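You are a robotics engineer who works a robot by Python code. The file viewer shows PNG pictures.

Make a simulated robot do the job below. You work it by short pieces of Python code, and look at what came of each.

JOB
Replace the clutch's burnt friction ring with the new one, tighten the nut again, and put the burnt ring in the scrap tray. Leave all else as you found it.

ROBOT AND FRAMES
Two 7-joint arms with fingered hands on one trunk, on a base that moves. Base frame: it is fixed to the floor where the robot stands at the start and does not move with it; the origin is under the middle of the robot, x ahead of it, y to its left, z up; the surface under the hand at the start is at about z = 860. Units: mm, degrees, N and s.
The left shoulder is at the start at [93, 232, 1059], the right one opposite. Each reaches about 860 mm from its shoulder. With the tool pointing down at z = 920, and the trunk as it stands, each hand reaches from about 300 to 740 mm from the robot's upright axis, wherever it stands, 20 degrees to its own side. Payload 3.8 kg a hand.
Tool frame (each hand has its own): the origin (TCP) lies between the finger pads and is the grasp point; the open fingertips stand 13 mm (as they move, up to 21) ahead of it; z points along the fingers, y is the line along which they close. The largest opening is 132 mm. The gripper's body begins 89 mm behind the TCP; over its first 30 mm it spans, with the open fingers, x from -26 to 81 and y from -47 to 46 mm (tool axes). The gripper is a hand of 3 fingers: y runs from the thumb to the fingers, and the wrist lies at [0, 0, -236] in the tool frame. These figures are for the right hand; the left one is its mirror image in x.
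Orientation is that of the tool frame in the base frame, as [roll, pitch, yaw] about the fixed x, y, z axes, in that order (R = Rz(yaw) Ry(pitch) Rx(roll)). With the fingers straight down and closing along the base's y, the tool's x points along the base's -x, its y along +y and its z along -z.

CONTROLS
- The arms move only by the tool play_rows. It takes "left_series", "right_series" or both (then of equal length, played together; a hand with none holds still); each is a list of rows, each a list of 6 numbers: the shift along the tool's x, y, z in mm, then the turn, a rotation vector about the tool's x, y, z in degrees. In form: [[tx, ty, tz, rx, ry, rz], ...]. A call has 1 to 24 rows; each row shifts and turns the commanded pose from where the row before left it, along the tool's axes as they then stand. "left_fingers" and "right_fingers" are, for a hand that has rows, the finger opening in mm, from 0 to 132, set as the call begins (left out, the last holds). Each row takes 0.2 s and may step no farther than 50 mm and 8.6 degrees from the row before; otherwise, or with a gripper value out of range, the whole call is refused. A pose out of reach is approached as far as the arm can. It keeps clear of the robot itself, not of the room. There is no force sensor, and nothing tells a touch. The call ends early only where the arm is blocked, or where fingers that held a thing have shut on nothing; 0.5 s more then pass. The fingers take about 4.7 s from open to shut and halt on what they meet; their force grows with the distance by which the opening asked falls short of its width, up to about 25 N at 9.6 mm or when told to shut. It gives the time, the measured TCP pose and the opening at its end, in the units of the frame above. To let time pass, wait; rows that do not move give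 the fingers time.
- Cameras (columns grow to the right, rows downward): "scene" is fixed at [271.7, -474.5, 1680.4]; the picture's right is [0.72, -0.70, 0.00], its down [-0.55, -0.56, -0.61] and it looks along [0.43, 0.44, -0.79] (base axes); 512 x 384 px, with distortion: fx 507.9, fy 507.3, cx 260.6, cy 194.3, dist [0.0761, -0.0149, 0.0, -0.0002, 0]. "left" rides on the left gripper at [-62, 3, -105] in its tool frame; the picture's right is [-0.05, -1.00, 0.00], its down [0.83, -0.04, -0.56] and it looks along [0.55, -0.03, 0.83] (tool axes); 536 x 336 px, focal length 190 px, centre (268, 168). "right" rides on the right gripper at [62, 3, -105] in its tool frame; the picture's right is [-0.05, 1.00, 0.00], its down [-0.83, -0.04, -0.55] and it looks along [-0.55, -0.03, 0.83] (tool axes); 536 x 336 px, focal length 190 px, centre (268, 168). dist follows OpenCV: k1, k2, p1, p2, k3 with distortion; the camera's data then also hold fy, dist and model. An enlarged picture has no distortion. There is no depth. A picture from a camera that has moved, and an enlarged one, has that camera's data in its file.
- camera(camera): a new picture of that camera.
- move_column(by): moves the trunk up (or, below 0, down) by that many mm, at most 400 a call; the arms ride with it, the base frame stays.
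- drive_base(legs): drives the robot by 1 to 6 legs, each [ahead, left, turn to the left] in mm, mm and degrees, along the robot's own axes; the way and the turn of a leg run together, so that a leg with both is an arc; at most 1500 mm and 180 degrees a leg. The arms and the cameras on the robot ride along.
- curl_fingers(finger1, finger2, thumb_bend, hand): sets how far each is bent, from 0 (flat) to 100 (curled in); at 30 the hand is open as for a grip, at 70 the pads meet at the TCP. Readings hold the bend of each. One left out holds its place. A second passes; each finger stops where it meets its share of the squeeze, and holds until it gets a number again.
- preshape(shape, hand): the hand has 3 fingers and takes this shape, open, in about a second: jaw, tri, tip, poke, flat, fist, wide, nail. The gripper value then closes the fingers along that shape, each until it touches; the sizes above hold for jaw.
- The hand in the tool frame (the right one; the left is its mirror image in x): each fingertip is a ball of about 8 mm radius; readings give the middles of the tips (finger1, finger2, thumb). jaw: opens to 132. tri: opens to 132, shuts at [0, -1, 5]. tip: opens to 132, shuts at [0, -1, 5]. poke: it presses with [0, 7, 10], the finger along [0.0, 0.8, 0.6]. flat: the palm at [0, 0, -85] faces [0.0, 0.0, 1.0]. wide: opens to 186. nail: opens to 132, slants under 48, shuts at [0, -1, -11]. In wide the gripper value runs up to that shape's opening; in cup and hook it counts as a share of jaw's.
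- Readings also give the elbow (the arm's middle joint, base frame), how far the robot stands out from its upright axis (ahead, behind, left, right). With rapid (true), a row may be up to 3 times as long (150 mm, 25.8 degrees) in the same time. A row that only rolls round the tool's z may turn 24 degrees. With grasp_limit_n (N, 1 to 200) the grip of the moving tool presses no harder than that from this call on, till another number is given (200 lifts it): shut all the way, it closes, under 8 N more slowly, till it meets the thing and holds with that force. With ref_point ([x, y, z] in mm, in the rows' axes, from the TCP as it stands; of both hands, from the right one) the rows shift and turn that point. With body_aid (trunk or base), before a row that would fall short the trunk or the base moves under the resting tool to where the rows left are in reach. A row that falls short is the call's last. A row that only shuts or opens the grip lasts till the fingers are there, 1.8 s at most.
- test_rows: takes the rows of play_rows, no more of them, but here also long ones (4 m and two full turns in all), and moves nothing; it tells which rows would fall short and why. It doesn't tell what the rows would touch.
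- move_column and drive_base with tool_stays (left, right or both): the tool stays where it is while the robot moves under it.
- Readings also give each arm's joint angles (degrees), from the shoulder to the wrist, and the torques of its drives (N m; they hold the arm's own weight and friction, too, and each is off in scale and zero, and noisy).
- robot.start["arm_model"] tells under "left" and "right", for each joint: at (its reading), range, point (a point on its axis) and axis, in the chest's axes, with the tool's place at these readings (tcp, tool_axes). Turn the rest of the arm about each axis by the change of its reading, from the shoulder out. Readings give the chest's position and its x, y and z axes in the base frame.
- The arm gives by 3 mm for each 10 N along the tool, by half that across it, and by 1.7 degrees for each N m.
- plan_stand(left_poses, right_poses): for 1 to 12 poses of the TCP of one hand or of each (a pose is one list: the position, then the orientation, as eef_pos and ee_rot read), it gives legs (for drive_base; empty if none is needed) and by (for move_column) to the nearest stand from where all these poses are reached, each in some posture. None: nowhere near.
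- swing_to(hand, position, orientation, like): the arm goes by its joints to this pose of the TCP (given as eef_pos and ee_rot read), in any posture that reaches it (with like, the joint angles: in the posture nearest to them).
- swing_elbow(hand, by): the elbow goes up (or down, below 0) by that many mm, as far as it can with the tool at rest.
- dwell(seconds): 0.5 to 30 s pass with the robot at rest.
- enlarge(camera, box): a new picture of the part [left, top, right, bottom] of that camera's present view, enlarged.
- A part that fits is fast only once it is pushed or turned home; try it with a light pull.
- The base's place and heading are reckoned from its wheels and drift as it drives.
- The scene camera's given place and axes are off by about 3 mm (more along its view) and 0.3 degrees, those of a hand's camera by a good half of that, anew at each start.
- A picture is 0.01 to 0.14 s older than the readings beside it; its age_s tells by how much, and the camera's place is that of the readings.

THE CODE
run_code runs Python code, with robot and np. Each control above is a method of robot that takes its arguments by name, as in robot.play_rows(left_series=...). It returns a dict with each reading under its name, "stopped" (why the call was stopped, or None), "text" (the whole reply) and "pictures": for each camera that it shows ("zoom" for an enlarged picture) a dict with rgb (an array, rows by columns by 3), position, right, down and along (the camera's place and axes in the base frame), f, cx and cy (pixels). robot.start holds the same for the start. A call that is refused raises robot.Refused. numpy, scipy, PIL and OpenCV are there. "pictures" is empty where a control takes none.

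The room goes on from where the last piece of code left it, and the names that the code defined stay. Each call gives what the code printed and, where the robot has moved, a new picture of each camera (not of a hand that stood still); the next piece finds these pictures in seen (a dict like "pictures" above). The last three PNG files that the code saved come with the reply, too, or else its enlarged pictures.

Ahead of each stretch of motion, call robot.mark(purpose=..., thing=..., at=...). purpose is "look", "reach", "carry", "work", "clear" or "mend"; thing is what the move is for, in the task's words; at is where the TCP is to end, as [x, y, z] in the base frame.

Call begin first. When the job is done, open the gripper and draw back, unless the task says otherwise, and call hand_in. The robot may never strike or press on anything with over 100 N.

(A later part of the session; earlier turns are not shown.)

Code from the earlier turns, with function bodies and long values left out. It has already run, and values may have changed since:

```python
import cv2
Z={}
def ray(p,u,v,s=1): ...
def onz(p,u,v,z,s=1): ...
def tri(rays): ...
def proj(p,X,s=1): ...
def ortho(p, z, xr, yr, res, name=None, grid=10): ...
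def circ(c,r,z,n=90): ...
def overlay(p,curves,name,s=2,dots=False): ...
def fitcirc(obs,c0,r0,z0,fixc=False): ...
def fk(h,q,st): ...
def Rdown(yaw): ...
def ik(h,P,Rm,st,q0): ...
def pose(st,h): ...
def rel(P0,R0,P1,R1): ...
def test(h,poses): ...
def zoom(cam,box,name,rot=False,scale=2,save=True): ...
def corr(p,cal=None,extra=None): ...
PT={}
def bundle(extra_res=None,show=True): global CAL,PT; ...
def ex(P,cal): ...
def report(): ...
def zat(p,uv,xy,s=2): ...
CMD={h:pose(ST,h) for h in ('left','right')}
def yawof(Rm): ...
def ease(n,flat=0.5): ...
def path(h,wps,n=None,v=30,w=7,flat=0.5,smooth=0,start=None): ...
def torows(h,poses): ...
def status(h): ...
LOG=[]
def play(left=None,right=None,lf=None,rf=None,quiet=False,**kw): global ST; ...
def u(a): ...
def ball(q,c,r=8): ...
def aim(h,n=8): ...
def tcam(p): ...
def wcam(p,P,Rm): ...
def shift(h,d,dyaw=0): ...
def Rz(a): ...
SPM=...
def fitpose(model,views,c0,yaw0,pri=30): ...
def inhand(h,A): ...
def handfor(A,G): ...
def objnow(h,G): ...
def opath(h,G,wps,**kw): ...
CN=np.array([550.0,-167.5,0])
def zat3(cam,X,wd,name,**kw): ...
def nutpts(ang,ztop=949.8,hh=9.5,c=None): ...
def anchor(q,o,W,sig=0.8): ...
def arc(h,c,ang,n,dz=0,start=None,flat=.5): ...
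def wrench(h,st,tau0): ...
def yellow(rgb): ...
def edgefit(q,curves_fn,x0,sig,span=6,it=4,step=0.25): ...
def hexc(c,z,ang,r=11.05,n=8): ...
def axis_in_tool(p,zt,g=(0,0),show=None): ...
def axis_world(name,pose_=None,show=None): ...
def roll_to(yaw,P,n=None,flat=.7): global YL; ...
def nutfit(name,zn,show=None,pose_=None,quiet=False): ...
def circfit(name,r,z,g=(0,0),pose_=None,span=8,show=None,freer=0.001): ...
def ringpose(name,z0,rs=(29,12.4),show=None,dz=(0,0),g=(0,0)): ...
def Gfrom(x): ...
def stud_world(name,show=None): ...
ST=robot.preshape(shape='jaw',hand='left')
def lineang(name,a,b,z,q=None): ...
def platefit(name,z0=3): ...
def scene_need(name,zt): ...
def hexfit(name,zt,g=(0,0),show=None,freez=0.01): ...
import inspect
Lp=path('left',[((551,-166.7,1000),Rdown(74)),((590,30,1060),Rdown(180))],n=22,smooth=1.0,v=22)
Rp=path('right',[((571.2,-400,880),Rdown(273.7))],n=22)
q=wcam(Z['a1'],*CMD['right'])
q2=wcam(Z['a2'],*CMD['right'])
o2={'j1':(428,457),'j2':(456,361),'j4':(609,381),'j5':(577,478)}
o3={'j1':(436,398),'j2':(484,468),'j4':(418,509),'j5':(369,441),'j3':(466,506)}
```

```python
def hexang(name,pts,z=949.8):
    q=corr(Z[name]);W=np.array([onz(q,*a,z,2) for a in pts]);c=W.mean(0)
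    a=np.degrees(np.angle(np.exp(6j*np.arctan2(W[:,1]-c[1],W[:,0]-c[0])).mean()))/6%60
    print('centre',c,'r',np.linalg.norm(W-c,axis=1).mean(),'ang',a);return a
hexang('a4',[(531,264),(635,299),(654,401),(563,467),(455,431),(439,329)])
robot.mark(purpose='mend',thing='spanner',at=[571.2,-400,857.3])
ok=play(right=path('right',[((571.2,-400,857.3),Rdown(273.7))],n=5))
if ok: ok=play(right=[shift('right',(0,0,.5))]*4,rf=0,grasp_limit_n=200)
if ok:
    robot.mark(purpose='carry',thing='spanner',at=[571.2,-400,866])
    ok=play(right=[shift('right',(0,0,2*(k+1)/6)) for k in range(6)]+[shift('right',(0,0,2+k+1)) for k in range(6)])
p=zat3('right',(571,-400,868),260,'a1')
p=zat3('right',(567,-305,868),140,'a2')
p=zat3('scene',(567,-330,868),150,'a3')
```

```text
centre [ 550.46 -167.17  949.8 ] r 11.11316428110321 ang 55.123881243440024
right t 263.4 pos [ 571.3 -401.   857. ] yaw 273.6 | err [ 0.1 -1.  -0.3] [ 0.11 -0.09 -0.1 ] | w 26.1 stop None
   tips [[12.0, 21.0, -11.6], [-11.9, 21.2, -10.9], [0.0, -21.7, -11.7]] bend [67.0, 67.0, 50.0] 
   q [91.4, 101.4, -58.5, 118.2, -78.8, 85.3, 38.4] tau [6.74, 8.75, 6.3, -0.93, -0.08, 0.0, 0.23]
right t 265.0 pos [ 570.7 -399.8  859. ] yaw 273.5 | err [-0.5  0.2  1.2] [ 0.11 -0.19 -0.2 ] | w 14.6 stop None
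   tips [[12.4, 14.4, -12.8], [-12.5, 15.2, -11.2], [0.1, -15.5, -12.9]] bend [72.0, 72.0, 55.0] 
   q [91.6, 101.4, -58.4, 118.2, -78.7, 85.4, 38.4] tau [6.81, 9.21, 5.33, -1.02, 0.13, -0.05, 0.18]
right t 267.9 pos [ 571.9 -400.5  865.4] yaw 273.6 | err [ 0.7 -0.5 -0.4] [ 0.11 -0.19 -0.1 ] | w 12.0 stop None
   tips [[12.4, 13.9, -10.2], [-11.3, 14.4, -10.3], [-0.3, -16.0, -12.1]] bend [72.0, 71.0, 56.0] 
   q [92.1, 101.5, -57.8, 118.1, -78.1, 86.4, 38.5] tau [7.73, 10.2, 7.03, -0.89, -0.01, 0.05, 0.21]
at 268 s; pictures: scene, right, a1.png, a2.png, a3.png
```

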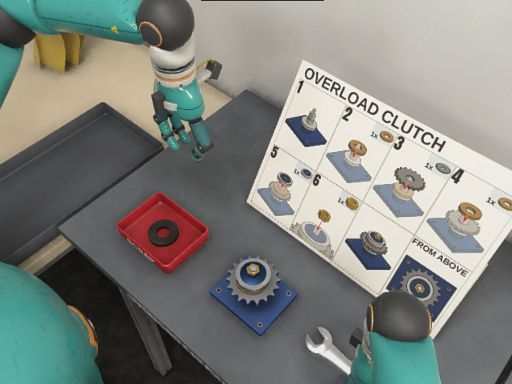

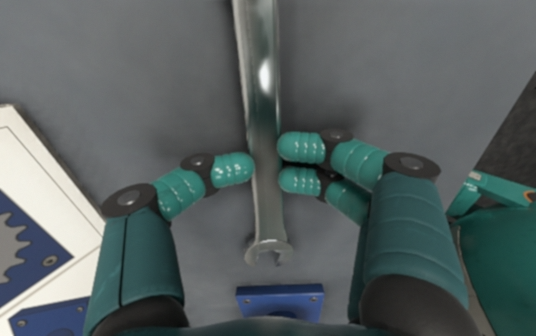

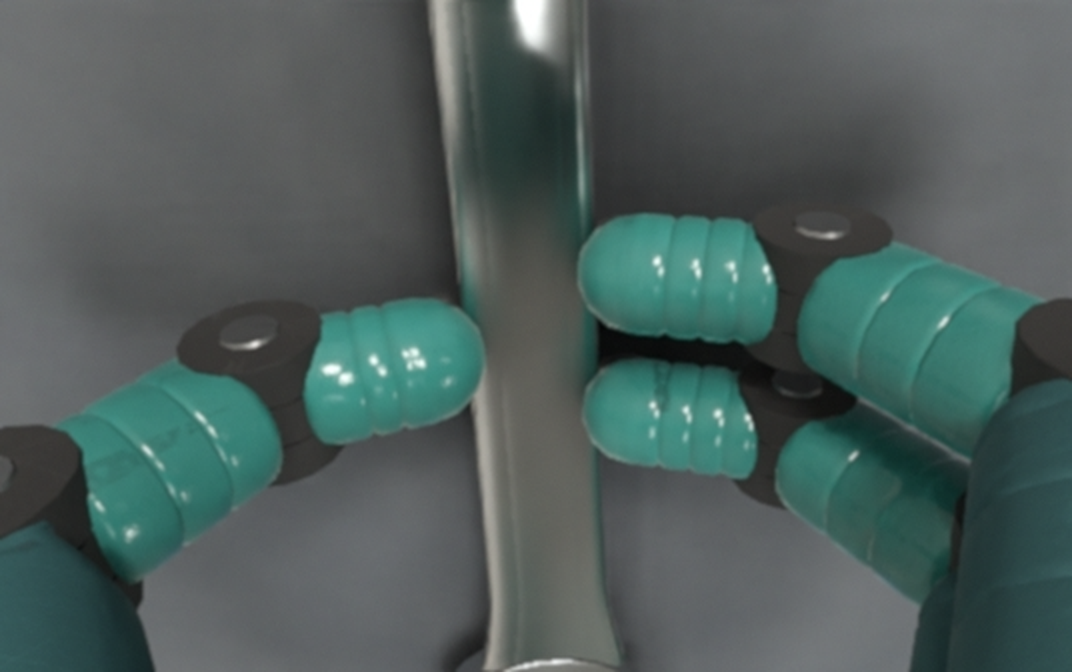

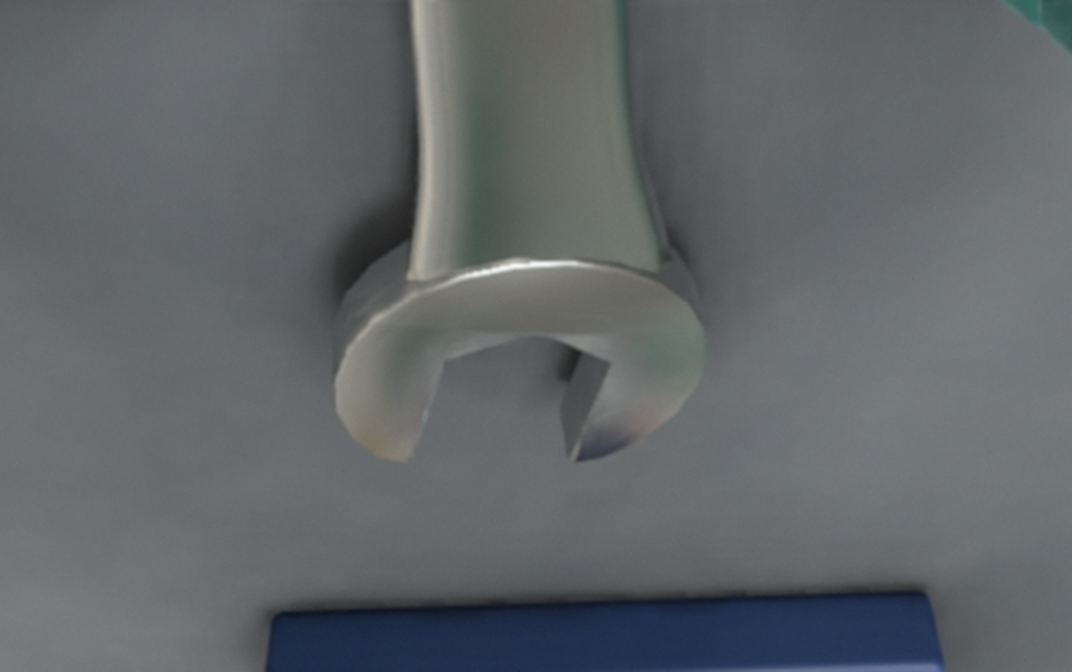

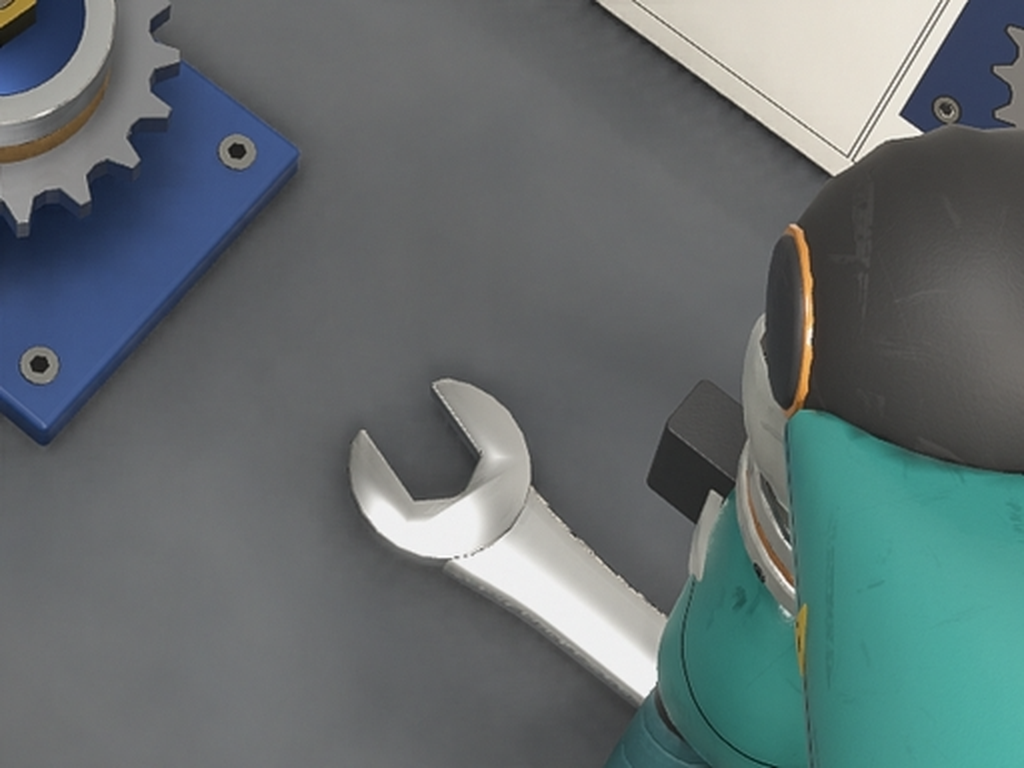

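```python
q2=wcam(Z['a2'],*CMD['right'])
o2={'j1':(408,461),'j2':(445,360),'j4':(611,364),'j5':(575,461),'j5b':(559,412)}
o3={'j1':(433,382),'j2':(481,452),'j4':(414,500),'j5':(364,430),'j3':(463,492)}
A_=fitpose(SPM,[(q2,o2),(corr(Z['a3']),o3)],(567,-302,868),78)
print(inhand('right',A_))
for st,c in LOG:
    if st['t']<265 and st['right_shape']=='nail' and st['right_width']<20: print(st['t'],st['right_width'],st['right_fingertips'],np.round(c['right'][0],1))
```

```text
[-11.7, 13.3, -9.3], [-0.5, -17.1, -9.8]] [ 546.9 -403.4  965.5]
67.8 7.4 [[11.2, 14.6, -9.2], [-12.5, 14.3, -9.2], [-0.5, -15.1, -10.9]] [ 546.9 -403.4  965.5]
71.5 8.5 [[11.9, 13.6, -10.3], [-12.4, 12.9, -9.2], [-0.1, -17.3, -11.0]] [ 546.9 -403.4  965.5]
72.7 8.5 [[11.9, 13.6, -10.3], [-12.4, 12.9, -9.2], [-0.1, -17.3, -11.0]] [ 546.9 -403.4  965.5]
76.3 8.5 [[11.9, 13.6, -10.3], [-12.4, 12.9, -9.2], [-0.1, -17.3, -11.0]] [ 546.9 -403.4  965.5]
81.0 8.5 [[11.9, 13.6, -10.3], [-12.4, 12.9, -9.2], [-0.1, -17.3, -11.0]] [ 546.9 -403.4  965.5]
85.5 8.5 [[11.9, 13.6, -10.3], [-12.4, 12.9, -9.2], [-0.1, -17.3, -11.0]] [ 546.9 -403.4  965.5]
89.8 8.5 [[11.9, 13.6, -10.3], [-12.4, 12.9, -9.2], [-0.1, -17.3, -11.0]] [ 546.9 -403.4  965.5]
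94.2 8.5 [[11.9, 13.6, -10.3], [-12.4, 12.9, -9.2], [-0.1, -17.3, -11.0]] [ 546.9 -403.4  965.5]
98.6 8.5 [[11.9, 13.6, -10.3], [-12.4, 12.9, -9.2], [-0.1, -17.3, -11.0]] [ 546.9 -403.4  965.5]
103.0 8.5 [[11.9, 13.6, -10.3], [-12.4, 12.9, -9.2], [-0.1, -17.3, -11.0]] [ 546.9 -403.4  965.5]
103.6 8.5 [[11.9, 13.6, -10.3], [-12.4, 12.9, -9.2], [-0.1, -17.3, -11.0]] [ 546.9 -403.4  965.5]
104.9 8.5 [[11.9, 13.6, -10.3], [-12.4, 12.9, -9.2], [-0.1, -17.3, -11.0]] [ 546.9 -403.4  965.5]
106.0 8.5 [[11.9, 13.6, -10.3], [-12.4, 12.9, -9.2], [-0.1, -17.3, -11.0]] [ 546.9 -403.4  965.5]
111.1 8.4 [[11.9, 13.6, -10.3], [-12.4, 12.9, -9.2], [-0.1, -17.3, -11.0]] [ 546.9 -403.4  965.5]
112.3 8.4 [[11.9, 13.6, -10.3], [-12.4, 12.9, -9.2], [-0.1, -17.3, -11.0]] [ 546.9 -403.4  965.5]
115.4 8.4 [[11.9, 13.6, -10.3], [-12.4, 12.9, -9.2], [-0.1, -17.3, -11.0]] [ 546.9 -403.4  965.5]
116.6 8.4 [[11.9, 13.6, -10.3], [-12.4, 12.9, -9.2], [-0.1, -17.3, -11.0]] [ 546.9 -403.4  965.5]
118.1 8.4 [[11.9, 13.6, -10.3], [-12.4, 12.9, -9.2], [-0.1, -17.3, -11.0]] [ 546.9 -403.4  965.5]
119.8 8.4 [[11.9, 13.6, -10.3], [-12.4, 12.9, -9.2], [-0.1, -17.3, -11.0]] [ 546.9 -403.4  965.5]
123.7 8.2 [[11.9, 13.6, -10.3], [-12.4, 12.9, -9.2], [-0.1, -17.3, -11.0]] [ 546.9 -403.4  965.5]
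125.2 8.2 [[11.9, 13.6, -10.3], [-12.4, 12.9, -9.2], [-0.1, -17.3, -11.0]] [ 546.9 -403.4  965.5]
129.3 8.3 [[11.9, 13.6, -10.3], [-12.4, 12.9, -9.2], [-0.1, -17.3, -11.0]] [ 546.9 -403.4  965.5]
130.4 8.3 [[11.9, 13.6, -10.3], [-12.4, 12.9, -9.2], [-0.1, -17.3, -11.0]] [ 546.9 -403.4  965.5]
131.8 8.3 [[11.9, 13.6, -10.3], [-12.4, 12.9, -9.2], [-0.1, -17.3, -11.0]] [ 546.9 -403.4  965.5]
132.7 8.3 [[11.9, 13.6, -10.3], [-12.4, 12.9, -9.2], [-0.1, -17.3, -11.0]] [ 546.9 -403.4  965.5]
133.7 8.3 [[11.9, 13.6, -10.3], [-12.4, 12.9, -9.2], [-0.1, -17.3, -11.0]] [ 546.9 -403.4  965.5]
134.4 8.3 [[11.9, 13.6, -10.3], [-12.4, 12.9, -9.2], [-0.1, -17.3, -11.0]] [ 546.9 -403.4  965.5]
135.7 8.3 [[11.9, 13.6, -10.3], [-12.4, 12.9, -9.2], [-0.1, -17.3, -11.0]] [ 546.9 -403.4  965.5]
137.1 8.3 [[11.9, 13.6, -10.3], [-12.4, 12.9, -9.2], [-0.1, -17.3, -11.0]] [ 546.9 -403.4  965.5]
140.5 8.4 [[11.9, 13.6, -10.3], [-12.4, 12.9, -9.2], [-0.1, -17.3, -11.0]] [ 546.9 -403.4  965.5]
141.8 8.4 [[11.9, 13.6, -10.3], [-12.4, 12.9, -9.2], [-0.1, -17.3, -11.0]] [ 546.9 -403.4  965.5]
142.2 8.4 [[11.9, 13.6, -10.3], [-12.4, 12.9, -9.2], [-0.1, -17.3, -11.0]] [ 546.9 -403.4  965.5]
144.1 8.4 [[11.9, 13.6, -10.3], [-12.4, 12.9, -9.2], [-0.1, -17.3, -11.0]] [ 546.9 -403.4  965.5]
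145.2 8.4 [[11.9, 13.6, -10.3], [-12.4, 12.9, -9.2], [-0.1, -17.3, -11.0]] [ 546.9 -403.4  965.5]
145.9 8.4 [[11.9, 13.6, -10.3], [-12.4, 12.9, -9.2], [-0.1, -17.3, -11.0]] [ 546.9 -403.4  965.5]
148.7 8.4 [[11.9, 13.6, -10.3], [-12.4, 12.9, -9.2], [-0.1, -17.3, -11.0]] [ 546.9 -403.4  965.5]
150.4 8.4 [[11.9, 13.6, -10.3], [-12.4, 12.9, -9.2], [-0.1, -17.3, -11.0]] [ 546.9 -403.4  965.5]
155.2 8.4 [[11.9, 13.6, -10.3], [-11.9, 12.7, -9.9], [-0.1, -17.3, -11.0]] [ 546.9 -403.4  965.5]
156.5 8.4 [[11.9, 13.6, -10.3], [-11.9, 12.7, -9.9], [-0.1, -17.3, -11.0]] [ 546.9 -403.4  965.5]
160.2 8.4 [[11.9, 13.6, -10.3], [-11.0, 12.8, -8.8], [-0.1, -17.3, -11.0]] [ 546.9 -403.4  965.5]
161.5 8.4 [[11.9, 13.6, -10.3], [-11.0, 12.8, -8.8], [-0.1, -17.3, -11.0]] [ 546.9 -403.4  965.5]
164.4 8.4 [[11.9, 13.6, -10.3], [-11.0, 12.8, -8.8], [-0.1, -17.3, -11.0]] [ 546.9 -403.4  965.5]
167.4 8.4 [[11.9, 13.6, -10.3], [-11.0, 12.8, -8.8], [-0.1, -17.3, -11.0]] [ 546.9 -403.4  965.5]
168.8 8.4 [[11.9, 13.6, -10.3], [-11.0, 12.8, -8.8], [-0.1, -17.3, -11.0]] [ 546.9 -403.4  965.5]
169.9 8.4 [[11.9, 13.6, -10.3], [-11.0, 12.8, -8.8], [-0.1, -17.3, -11.0]] [ 546.9 -403.4  965.5]
172.3 8.4 [[11.9, 13.6, -10.3], [-11.0, 12.8, -8.8], [-0.1, -17.3, -11.0]] [ 546.9 -403.4  965.5]
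174.4 8.4 [[11.9, 13.6, -10.3], [-11.0, 12.8, -8.8], [-0.1, -17.3, -11.0]] [ 546.9 -403.4  965.5]
176.1 8.4 [[11.9, 13.6, -10.3], [-11.0, 12.8, -8.8], [-0.1, -17.3, -11.0]] [ 546.9 -403.4  965.5]
180.6 8.4 [[11.9, 13.6, -10.3], [-11.0, 12.8, -8.8], [-0.1, -17.3, -11.0]] [ 546.9 -403.4  965.5]
181.9 7.9 [[12.4, 13.9, -9.1], [-11.4, 13.9, -8.8], [0.0, -16.1, -12.0]] [ 546.9 -403.4  965.5]
183.4 7.9 [[12.4, 13.9, -9.1], [-11.4, 13.9, -8.8], [0.0, -16.1, -12.0]] [ 546.9 -403.4  965.5]
184.8 7.9 [[12.4, 13.9, -9.1], [-11.4, 13.9, -8.8], [0.0, -16.1, -12.0]] [ 546.9 -403.4  965.5]
186.4 8.0 [[12.0, 13.0, -9.3], [-11.4, 13.9, -8.8], [0.0, -16.1, -12.0]] [ 546.9 -403.4  965.5]
189.4 8.1 [[11.2, 12.3, -10.8], [-12.5, 11.5, -10.7], [0.4, -17.5, -9.2]] [ 546.9 -403.4  965.5]
194.4 7.4 [[12.5, 12.5, -9.4], [-13.1, 13.1, -9.7], [-0.4, -16.4, -10.3]] [ 546.9 -403.4  965.5]
195.9 5.9 [[12.0, 5.4, -14.4], [-12.2, 5.9, -13.7], [0.2, -4.4, -22.0]] [ 546.9 -403.4  965.5]
196.8 0.0 [[11.6, 3.2, -11.2], [-12.3, 2.7, -11.5], [0.3, -0.6, -17.0]] [ 546.9 -403.4  965.5]
198.4 0.0 [[12.8, 3.9, -10.3], [-11.7, 3.8, -11.1], [0.1, -2.7, -15.9]] [ 546.9 -403.4  965.5]
201.7 0.0 [[12.8, 3.9, -10.3], [-11.7, 3.8, -11.1], [0.1, -2.7, -15.9]] [ 545.6 -403.6  964.3]
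202.8 0.0 [[12.8, 3.9, -10.3], [-11.7, 3.8, -11.1], [0.1, -2.7, -15.9]] [ 545.6 -403.6  964.3]
204.5 0.0 [[12.8, 3.9, -10.3], [-11.7, 3.8, -11.1], [0.1, -2.7, -15.9]] [ 545.6 -403.6  964.3]
205.5 0.0 [[12.8, 3.9, -10.3], [-11.7, 3.8, -11.1], [0.1, -2.7, -15.9]] [ 545.6 -403.6  964.3]
207.3 0.0 [[12.8, 3.9, -10.3], [-11.7, 3.8, -11.1], [0.1, -2.7, -15.9]] [ 545.6 -403.6  964.3]
210.1 0.0 [[12.8, 3.9, -10.3], [-11.7, 3.8, -11.1], [0.1, -2.7, -15.9]] [ 545.6 -403.6  964.3]
211.5 0.0 [[12.8, 3.9, -10.3], [-11.7, 3.8, -11.1], [0.1, -2.7, -15.9]] [ 545.6 -403.6  964.3]
213.9 0.0 [[12.8, 3.9, -10.3], [-12.2, 3.1, -10.5], [0.1, -2.7, -15.9]] [ 545.6 -403.6  964.3]
215.2 0.0 [[12.8, 3.9, -10.3], [-12.2, 3.1, -10.5], [0.1, -2.7, -15.9]] [ 545.6 -403.6  964.3]
220.2 0.0 [[12.6, 3.0, -10.9], [-12.2, 3.1, -10.5], [0.1, -2.7, -15.9]] [ 545.6 -403.6  964.3]
221.5 0.0 [[12.6, 3.0, -10.9], [-12.2, 3.1, -10.5], [0.1, -2.7, -15.9]] [ 545.6 -403.6  964.3]
225.9 0.0 [[12.6, 3.0, -10.9], [-12.2, 3.1, -10.5], [0.1, -2.7, -15.9]] [ 545.6 -403.6  964.3]
230.6 0.0 [[12.6, 3.0, -10.9], [-12.2, 3.1, -10.5], [0.1, -2.7, -15.9]] [ 545.6 -403.6  964.3]
235.2 0.0 [[12.6, 3.0, -10.9], [-12.2, 3.1, -10.5], [0.1, -2.7, -15.9]] [ 545.6 -403.6  964.3]
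239.6 0.0 [[12.6, 3.0, -10.9], [-12.2, 3.1, -10.5], [0.1, -2.7, -15.9]] [ 545.6 -403.6  964.3]
244.1 0.0 [[12.6, 3.0, -10.9], [-12.2, 3.1, -10.5], [0.1, -2.7, -15.9]] [ 545.6 -403.6  964.3]
248.1 0.0 [[12.6, 3.0, -10.9], [-12.2, 3.1, -10.5], [0.1, -2.7, -15.9]] [ 545.6 -403.6  964.3]
251.1 0.0 [[12.6, 3.0, -10.9], [-12.2, 3.1, -10.5], [0.1, -2.7, -15.9]] [ 545.6 -403.6  964.3]
252.1 0.0 [[12.6, 3.0, -10.9], [-12.2, 3.1, -10.5], [0.1, -2.7, -15.9]] [ 545.6 -403.6  964.3]
253.0 0.0 [[12.6, 3.0, -10.9], [-12.2, 3.1, -10.5], [0.1, -2.7, -15.9]] [ 545.6 -403.6  964.3]
254.1 0.0 [[12.6, 3.0, -10.9], [-12.2, 3.1, -10.5], [0.1, -2.7, -15.9]] [ 545.6 -403.6  964.3]
255.1 0.0 [[12.6, 3.0, -10.9], [-12.2, 3.1, -10.5], [0.1, -2.7, -15.9]] [ 545.6 -403.6  964.3]
256.1 0.0 [[12.6, 3.0, -10.9], [-12.2, 3.1, -10.5], [0.1, -2.7, -15.9]] [ 545.6 -403.6  964.3]
257.2 0.0 [[12.6, 3.0, -10.9], [-12.2, 3.1, -10.5], [0.1, -2.7, -15.9]] [ 546.7 -402.8  965.3]
at 268 s; pictures: none, as the robot has not moved
```

```python
A_=fitpose(SPM,[(q2,o2),(corr(Z['a3']),o3)],(567,-302,868),78)
print(inhand('right',A_))
for st,c in LOG:
    if st['t']<72 and st['right_shape']=='nail' and st['right_width']<20: print(st['t'],st['right_width'],st['right_fingertips'],np.round(c['right'][0],1))
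```

```text
pos [ 569.43 -301.02  868.69] rpy [-6.8  -1.1  77.64] res 6.5
(array([-98.89,  -4.62,  -2.89]), array([[-0.96, -0.28, -0.01],
       [-0.28,  0.95,  0.12],
       [-0.02,  0.12, -0.99]]))
12.0 13.9 [[12.1, 13.9, -10.5], [-11.9, 13.8, -11.3], [0.0, -16.9, -12.0]] [ 531.  -414.8  855.7]
13.5 9.2 [[11.4, 13.9, -10.0], [-11.9, 7.1, -13.2], [0.1, -14.2, -12.8]] [ 531.  -414.8  880.7]
15.0 2.6 [[12.4, 13.7, -8.9], [-11.3, 1.4, -15.4], [0.4, -13.7, -10.6]] [ 531.  -414.8  861.7]
37.9 13.9 [[11.3, 14.3, -10.7], [-11.5, 13.6, -11.1], [0.6, -16.6, -12.2]] [ 530.3 -404.   857.8]
39.2 14.4 [[11.7, 14.0, -11.8], [-11.5, 13.6, -11.1], [0.6, -16.6, -12.2]] [ 530.3 -404.   859.8]
40.8 10.6 [[11.7, 12.8, -9.8], [-12.5, 13.5, -10.1], [-0.8, -17.8, -11.3]] [ 530.3 -404.   865.8]
42.7 9.6 [[11.7, 12.8, -9.8], [-12.5, 13.5, -10.1], [-0.8, -17.8, -11.3]] [ 533.1 -359.7  874.4]
46.0 9.5 [[11.7, 12.8, -9.8], [-12.5, 13.5, -10.1], [-0.8, -17.8, -11.3]] [ 475.5 -274.8  944.9]
47.7 9.2 [[11.7, 12.8, -9.8], [-12.5, 13.5, -10.1], [-0.8, -17.8, -11.3]] [ 481.9 -256.5  944. ]
50.0 9.2 [[11.7, 12.8, -9.8], [-12.5, 13.5, -10.1], [-0.8, -17.8, -11.3]] [ 495.6 -251.1  944. ]
51.6 9.1 [[11.7, 12.8, -9.8], [-12.5, 13.5, -10.1], [-0.8, -17.8, -11.3]] [ 507.8 -257.8  944. ]
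54.7 8.7 [[11.7, 12.8, -9.8], [-12.5, 13.5, -10.1], [-0.8, -17.8, -11.3]] [ 592.1 -257.9  944.3]
59.4 8.1 [[12.0, 14.0, -8.6], [-11.1, 13.4, -9.0], [0.2, -15.3, -11.3]] [ 546.9 -403.4  965.5]
60.9 8.5 [[12.0, 14.0, -8.6], [-11.1, 13.4, -9.0], [0.5, -16.0, -10.5]] [ 546.9 -403.4  965.5]
62.5 8.5 [[12.0, 14.0, -8.6], [-11.1, 13.4, -9.0], [-0.2, -16.8, -11.4]] [ 546.9 -403.4  965.5]
64.1 8.7 [[12.5, 13.1, -9.6], [-12.1, 12.9, -10.2], [-0.2, -16.8, -11.4]] [ 546.9 -403.4  965.5]
65.5 8.4 [[11.8, 11.3, -11.2], [-11.8, 12.2, -11.0], [-0.4, -18.0, -9.5]] [ 546.9 -403.4  965.5]
67.2 8.1 [[12.7, 11.9, -10.3], [-11.7, 13.3, -9.3], [-0.5, -17.1, -9.8]] [ 546.9 -403.4  965.5]
67.8 7.4 [[11.2, 14.6, -9.2], [-12.5, 14.3, -9.2], [-0.5, -15.1, -10.9]] [ 546.9 -403.4  965.5]
71.5 8.5 [[11.9, 13.6, -10.3], [-12.4, 12.9, -9.2], [-0.1, -17.3, -11.0]] [ 546.9 -403.4  965.5]
at 268 s; pictures: none, as the robot has not moved
```

```python
print(CN,u(115))
G=inhand('right',A_)
CN3=np.array([550.7,-167.3,945.5])
def u3(a): return np.array([np.cos(np.radians(a)),np.sin(np.radians(a)),0])
pre=(CN3-33*u3(115)+[0,0,1.5],Rz(115))
Rp=opath('right',G,[((570,-295,895),Rz(82)),((572,-255,950),Rz(102)),pre],n=15,smooth=1.0,v=22,w=6)
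print(np.round([p[0] for p in Rp]))
robot.mark(purpose='carry',thing='spanner',at=[float(v) for v in Rp[-1][0]])
ok=play(right=Rp)
X=CN3-16*u3(115)
p=zat3('right',X,110,'b1')
p=zat3('left',X,110,'b2')
p=zat3('scene',X,70,'b3')
```

```text
[ 550.  -167.5    0. ] [-0.42  0.91  0.  ]
[[ 572. -400.  867.]
 [ 573. -398.  872.]
 [ 576. -396.  880.]
 [ 581. -391.  891.]
 [ 587. -384.  902.]
 [ 593. -375.  913.]
 [ 600. -366.  924.]
 [ 607. -355.  934.]
 [ 612. -343.  941.]
 [ 617. -328.  945.]
 [ 620. -312.  945.]
 [ 623. -296.  944.]
 [ 624. -284.  944.]
 [ 626. -277.  943.]
 [ 626. -275.  943.]]
right t 271.4 pos [ 626.2 -274.6  942.9] yaw 310.8 | err [ 0.33  0.36 -0.35] [-0.07 -0.12 -0.28] | w 11.2 stop None
   tips [[12.4, 13.9, -10.2], [-11.3, 14.4, -10.3], [-0.3, -16.0, -12.1]] bend [72.0, 72.0, 56.0] 
   q [120.1, 73.9, -70.0, 100.9, -73.2, 104.9, 15.9] tau [12.0, 5.41, 7.68, -0.78, 0.04, 0.15, 0.24]
at 271 s; pictures: scene, right, b1.png, b2.png, b3.png
```

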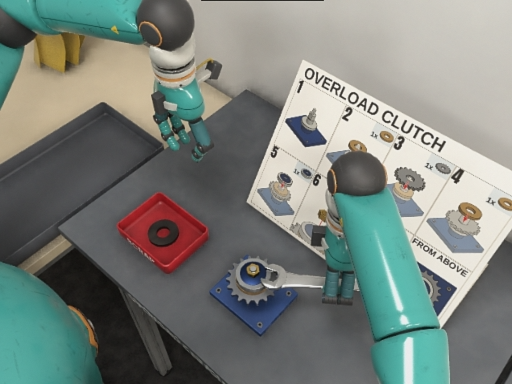

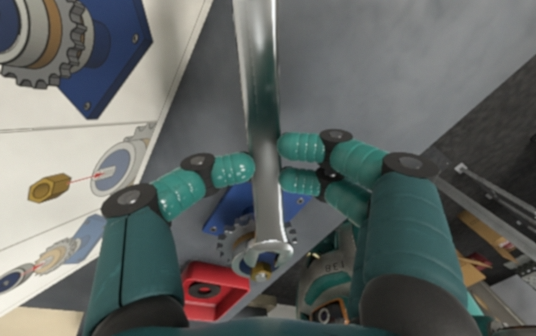

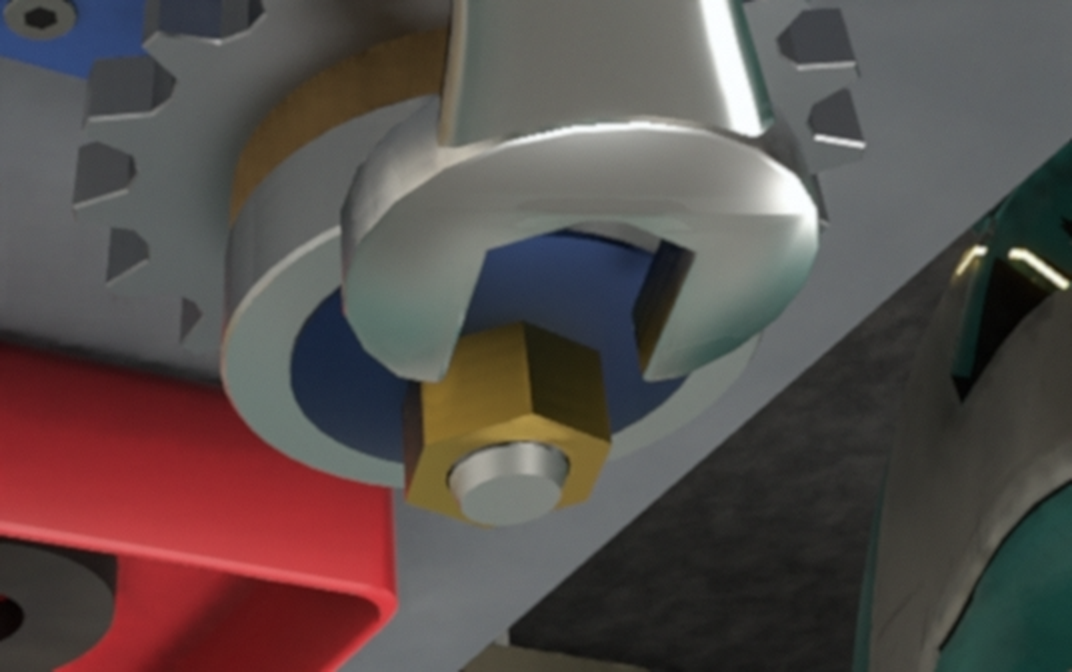

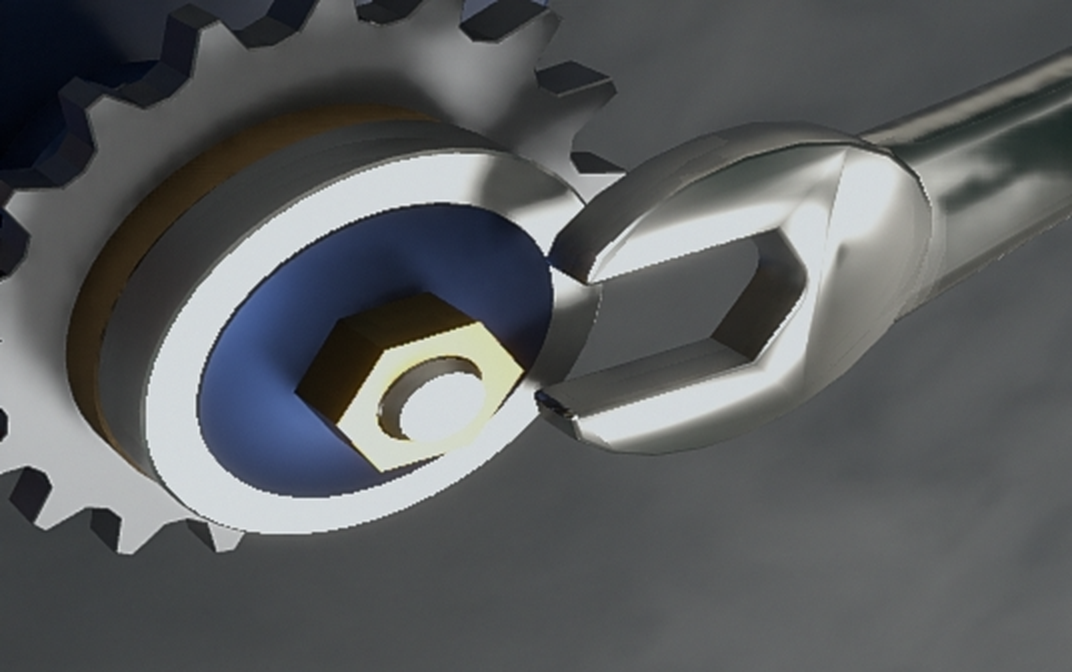

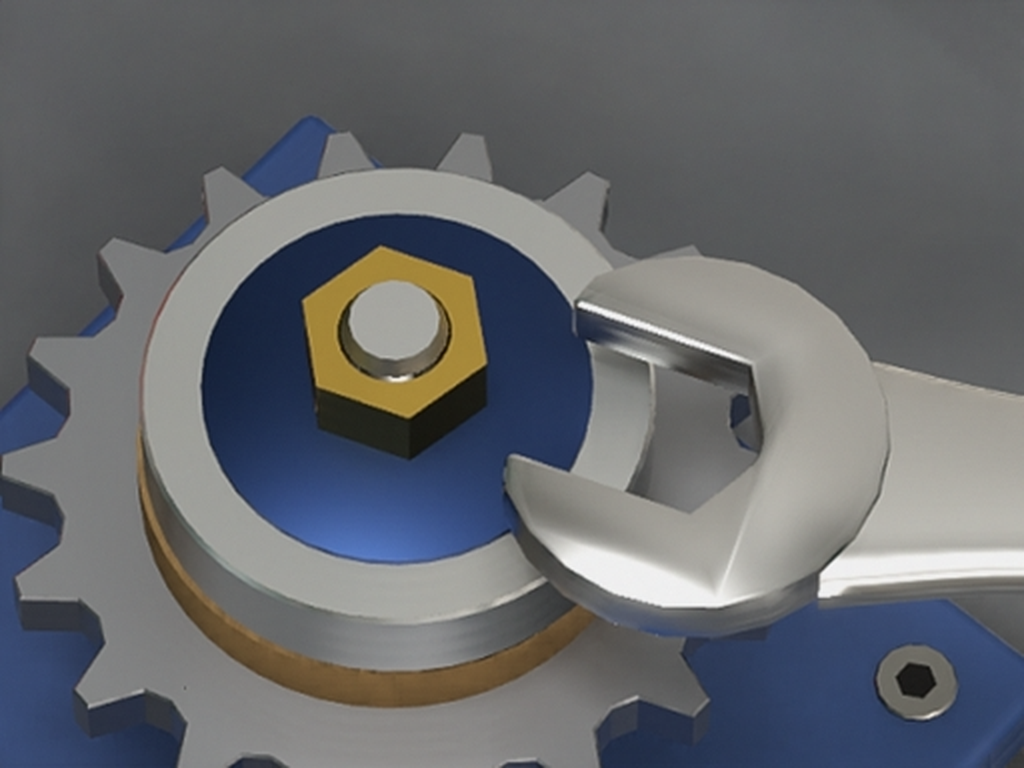

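```python
C0=np.array([550.4,-167.2,949.8])
def nutW(a):
    W={}
    for k in range(6):
        W['n%d'%k]=C0+11.1*u3(a+60*k);W['n%db'%k]=W['n%d'%k]-[0,0,9.4]
    W['T']=C0+[0,0,2.5];return W
W=nutW(55.1)  # n0 55, n1 115, n2 175, n3 235, n4 295, n5 355
qs=anchor(corr(Z['b3']),{'n0':(381,246),'n1':(303,302),'n2':(317,389),'n3':(409,419),'n4':(488,363),'n5':(471,276)},W)
ql=anchor(corr(Z['b2']),{'n0':(384,350),'n1':(338,424),'n2':(382,472),'n4':(524,371),'n5':(481,322),'n0b':(340,318),'n1b':(296,391),'n5b':(431,292)},W,sig=2)
qr=anchor(wcam(Z['b1'],*CMD['right']),{'n4':(531,414),'n5':(424,446),'n0':(407,501),'n3':(610,442),'n4b':(524,322),'n3b':(600,351)},W,sig=2)
A_=fitpose(SPM,[(qs,{'j1':(577,300),'j2':(754,362),'j3':(764,444),'j4':(692,514),'j5':(511,455)}),
 (ql,{'j1':(590,283),'j2':(779,229),'j3':(808,278),'j4':(753,362),'j5':(575,419),'j4b':(711,339),'j5b':(536,392),'j1b':(550,260)}),
 (qr,{'j1':(443,380),'j2':(487,251),'j4':(694,252),'j5':(646,380),'j5b':(634,315)})],pre[0],115)
print('expected',objnow('right',G)[0]);d=A_[0]-C0;print('along',d@u3(115),'across',d@u3(205))
print(inhand('right',A_))
```

```text
anchor [-0.06  0.15  0.06] [-1.  0. -1. -1. -0. -1.  1.  0. -0.  0.  1.  1.]
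anchor [-0.72  1.14  0.43] [ 2.  0.  0.  2.  0. -1. -0. -2. -0. -1. -0.  1. -1.  2. -0. -2.]
anchor [ 0.54 -1.07 -0.15] [ 0. -1.  1. -2. -2.  0.  2.  1. -2. -0. -0.  2.]
pos [ 564.63 -196.88  946.52] rpy [ -0.76  -0.74 114.96] res 11.4
expected [ 564.65 -197.21  947.  ]
along -32.91138320312496 across -0.3527467352854801
(array([-99.14,  -4.88,  -2.44]), array([[-0.96, -0.28, -0.01],
       [-0.28,  0.95,  0.14],
       [-0.03,  0.13, -0.99]]))
at 271 s; pictures: none, as the robot has not moved
```

```python
G=inhand('right',A_)
C1=np.array([550.4,-167.2,945.6])
Rp=opath('right',G,[(C1-1.2*u3(115),Rz(115.1))],n=6)
robot.mark(purpose='work',thing='nut',at=[float(v) for v in Rp[-1][0]])
ok=play(right=Rp)
tau0=np.array(ST['right_joint torques'])
X=C1-5*u3(115)
p=zat3('right',X,110,'b1')
p=zat3('left',X,110,'b2')
p=zat3('scene',X,70,'b3')
```

```text
right t 272.9 pos [ 613.1 -247.7  942.3] yaw 311.1 | err [ 0.77 -1.44 -0.98] [ 0.12  0.27 -0.11] | w 11.2 stop None
   tips [[12.4, 13.9, -10.2], [-11.3, 14.4, -10.3], [-0.3, -16.0, -12.1]] bend [72.0, 72.0, 56.0] 
   q [121.1, 70.7, -69.8, 103.2, -72.0, 105.4, 21.4] tau [12.7, 5.04, 7.17, -1.05, 0.62, 0.25, 0.13]
at 273 s; pictures: scene, right, b1.png, b2.png, b3.png
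```

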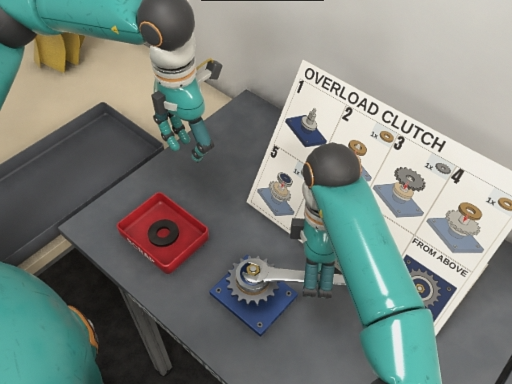

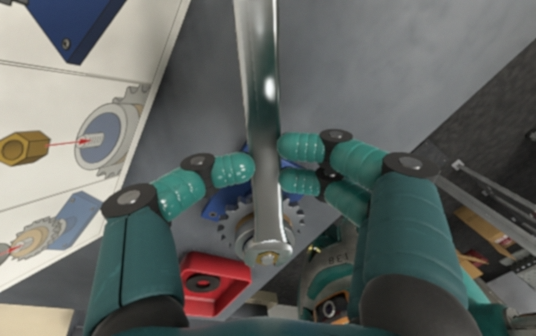

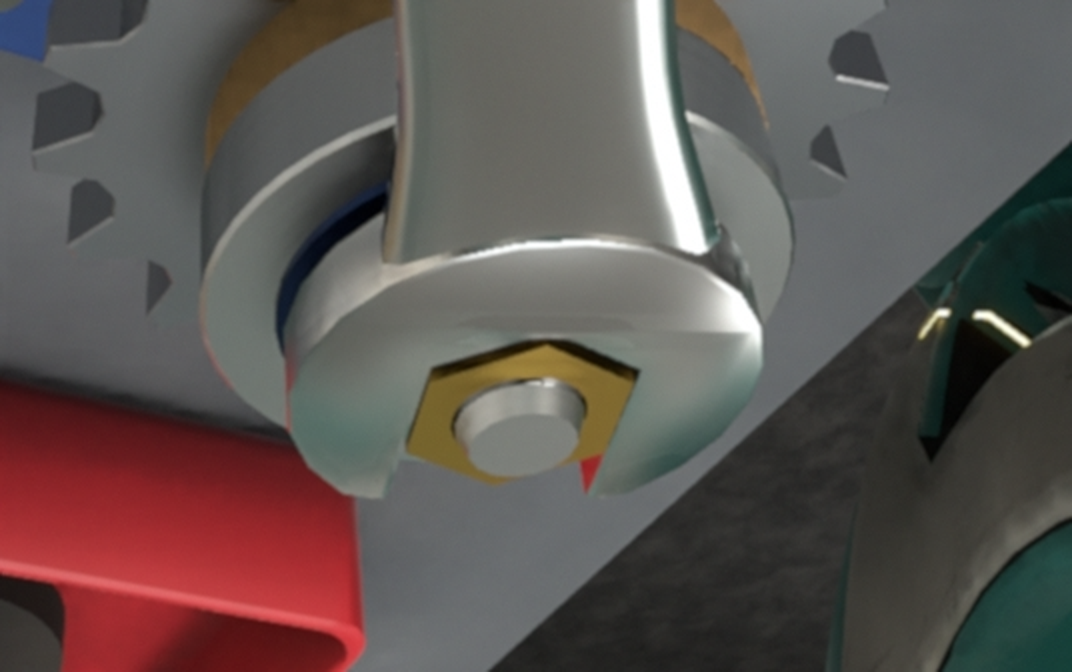

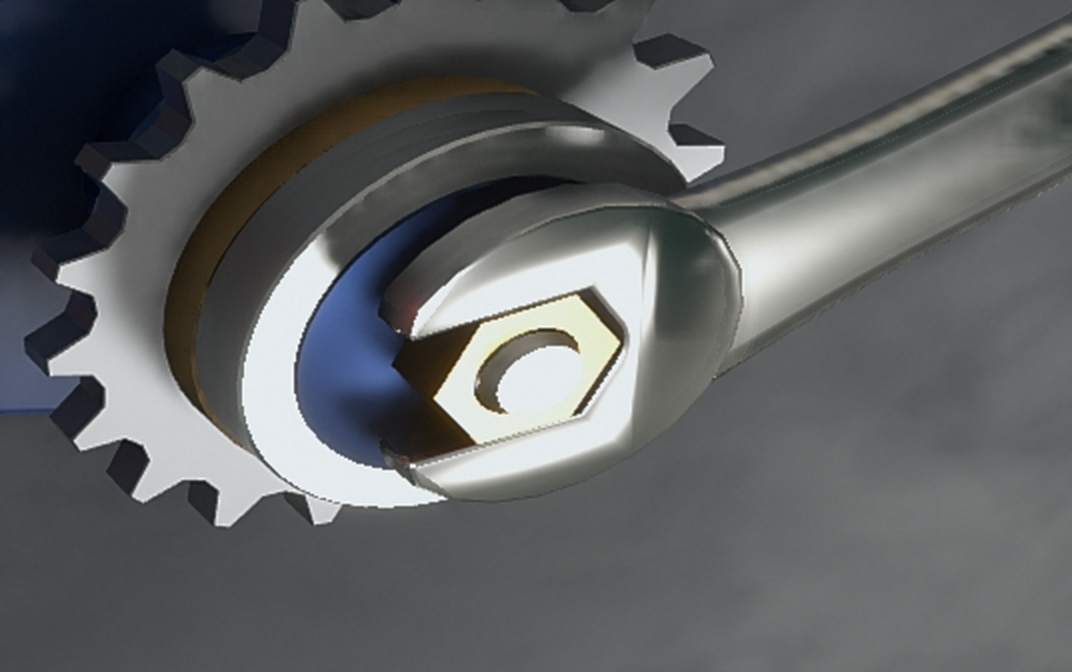

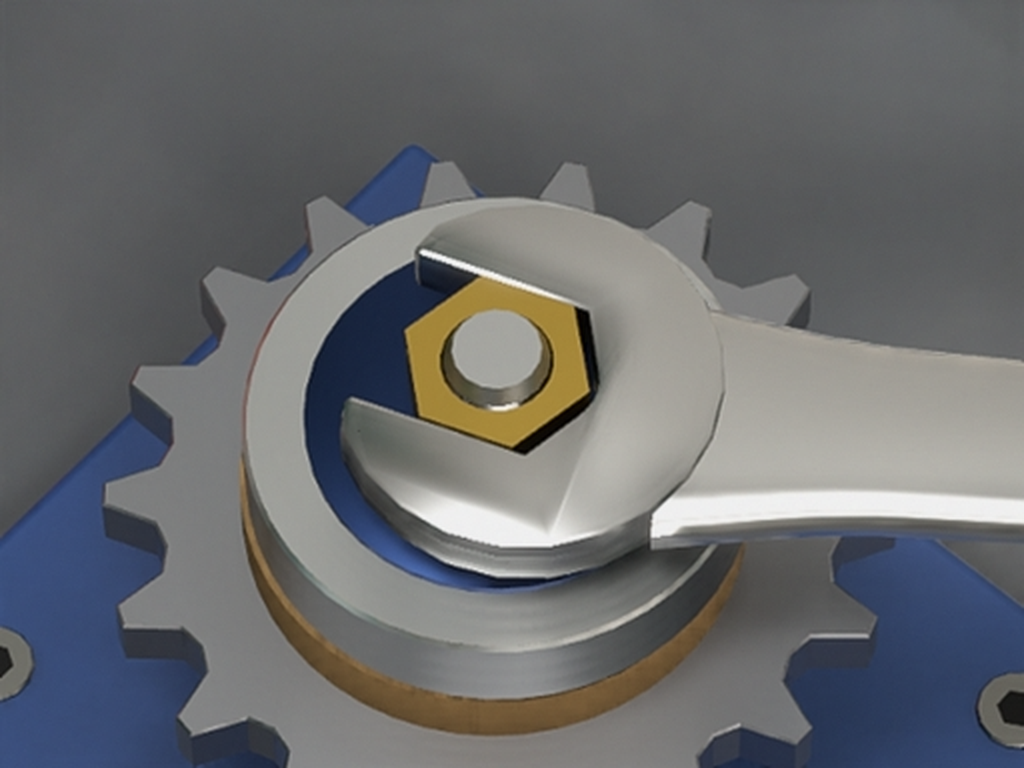

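```python
def nutang(name):
    p=Z[name];q=corr(p);im=p['rgb'].astype(np.float32)
    yel=np.clip(((im[...,0]+im[...,1])/2-im[...,2]-30)/40,0,1)
    a=np.radians(np.arange(0,360,1.));r=np.arange(8,13,.1)
    best=None
    c=C0.copy()
    for it in range(3):
        X=c+np.stack([np.outer(np.cos(a),r),np.outer(np.sin(a),r),np.zeros((360,len(r)))],-1)
        uv=proj(q,X.reshape(-1,3)).reshape(360,len(r),2).astype(np.float32)
        rad=8+cv2.remap(yel,uv[...,0],uv[...,1],cv2.INTER_LINEAR).sum(1)*.1
        c=c+np.r_[2*(rad*np.cos(a)).mean(),2*(rad*np.sin(a)).mean(),0]
    return np.degrees(np.angle((rad*np.exp(6j*a)).sum()))/6%60,c,rad.mean()
print(nutang('a4'),nutang('b3'))
def look(tag=''):
    X=C1-5*u3(100)
    zat3('right',X,110,'b1');zat3('scene',X,70,'b3')
    print(tag,'jaw cmd %.1f'%yawof(objnow('right',G)[1]),'nut',nutang('b3')[0],'wrench',wrench('right',ST,tau0))
Rp=arc('right',C1,-10,5)
robot.mark(purpose='work',thing='nut',at=[float(v) for v in Rp[-1][0]])
ok=play(right=Rp);look()
```

```text
(54.63677898151826, array([ 550.45, -167.16,  949.8 ]), 10.054459) (55.18327052768602, array([ 550.43, -167.21,  949.8 ]), 10.096885)
right t 274.2 pos [ 598.3 -256.4  942.5] yaw 301.1 | err [ 0.64 -0.58 -0.78] [ 0.15 -0.11 -0.11] | w 11.2 stop None
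   tips [[12.4, 13.9, -10.2], [-11.3, 14.4, -10.3], [-0.3, -16.0, -12.1]] bend [72.0, 72.0, 56.0] 
   q [120.6, 74.2, -69.5, 106.5, -70.0, 104.2, 31.6] tau [11.47, 4.67, 7.22, -0.6, 1.0, 0.1, 0.18]
 jaw cmd 105.1 nut 46.451223606265046 wrench [-1.9   0.26 -2.12  0.23 -0.1  -0.07]
at 274 s; pictures: scene, right, b1.png, b3.png
```

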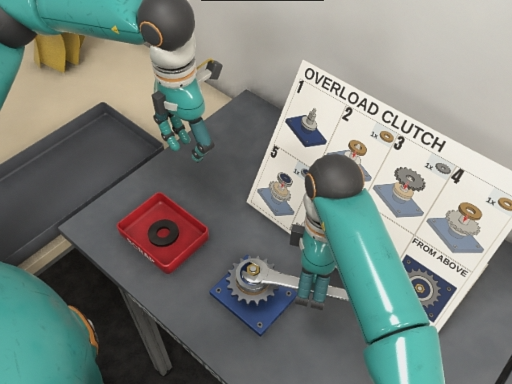

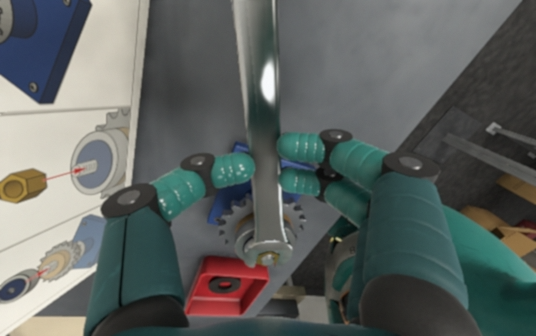

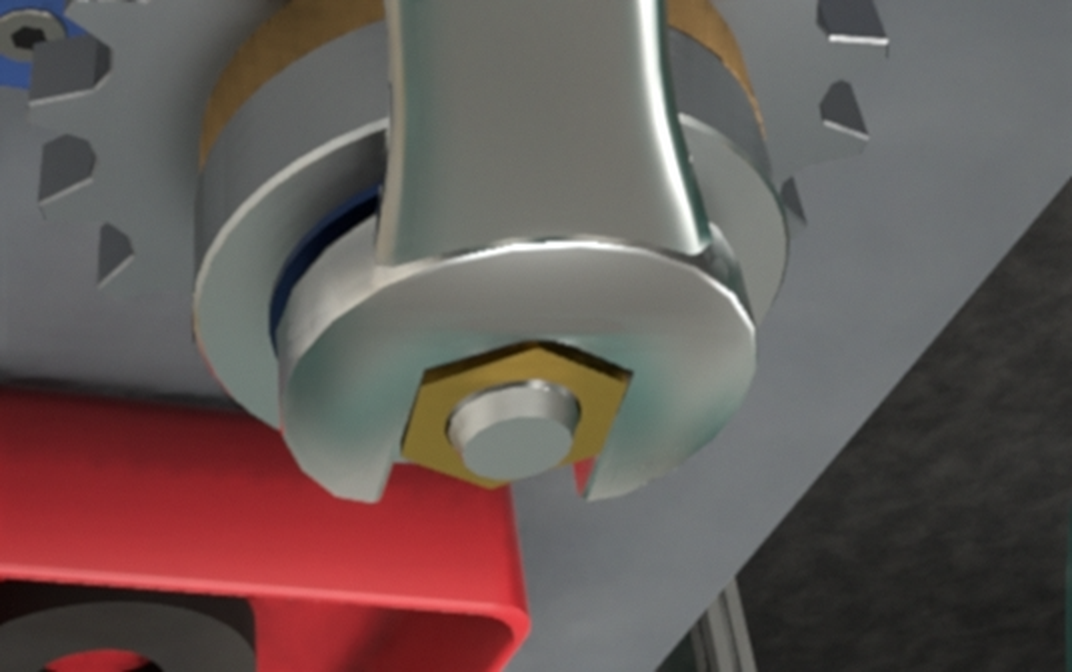

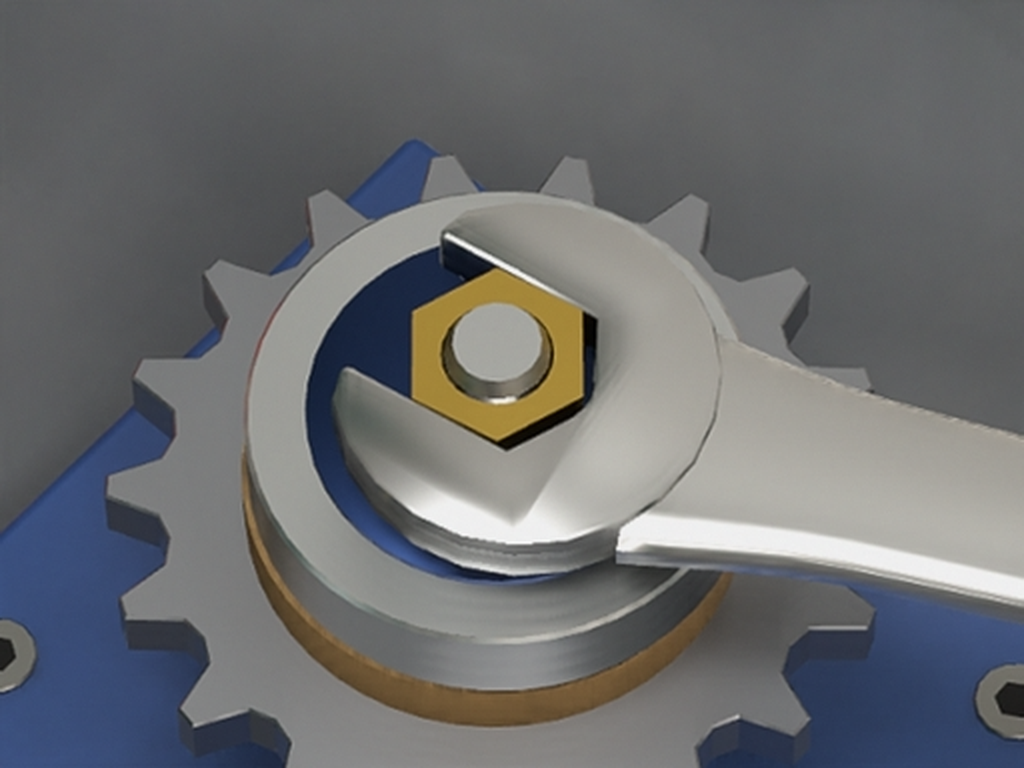

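```python
TL=[]
def lag():
    X=C1-5*u3(100);zat3('scene',X,70,'b3')
    j=yawof(objnow('right',G)[1]);a=nutang('b3')[0];l=(a-j+30)%60-30
    w=wrench('right',ST,tau0);P=CMD['right'][0];Tz=w[5]+np.cross((P-C1)/1000,w[:3])[2]
    TL.append((j,j+l,l,Tz));print('t',ST['t'],'jaw %.1f nut %.1f lag %.1f Tz %.2f'%TL[-1],'F',w[:3],'w',ST['right_width'],ST['right_joint torques']);return l
for k in range(5):
    Rp=arc('right',C1,-5,2)
    robot.mark(purpose='work',thing='nut',at=[float(v) for v in Rp[-1][0]])
    ok=play(right=Rp,quiet=True)
    if lag()>3.2 or not ok: break
p=zat3('right',C1-5*u3(100),110,'b1')
```

```text
t 274.9 jaw 100.1 nut 101.9 lag 1.8 Tz -0.15 F [-1.99  0.3  -0.98] w 11.1 [12.07, 4.71, 7.02, -0.5, 1.05, 0.33, 0.1]
t 275.8 jaw 95.1 nut 96.8 lag 1.7 Tz -0.03 F [-0.23  0.42 -2.66] w 11.1 [11.16, 4.53, 6.97, -0.77, 0.74, 0.24, 0.15]
t 276.6 jaw 90.1 nut 91.9 lag 1.8 Tz -0.03 F [-0.43  0.97 -1.6 ] w 11.1 [11.4, 4.39, 7.23, -0.67, 0.81, 0.43, 0.17]
t 277.3 jaw 85.1 nut 87.0 lag 1.9 Tz -0.07 F [ 0.93 -0.1  -4.47] w 11.1 [10.2, 4.66, 6.75, -1.02, 0.43, 0.3, 0.3]
t 278.1 jaw 80.1 nut 82.2 lag 2.1 Tz -0.19 F [ 0.28 -2.27 -5.6 ] w 11.0 [9.63, 5.3, 6.31, -1.01, 0.37, 0.54, 0.31]
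at 278 s; pictures: scene, right, b3.png, b1.png
```

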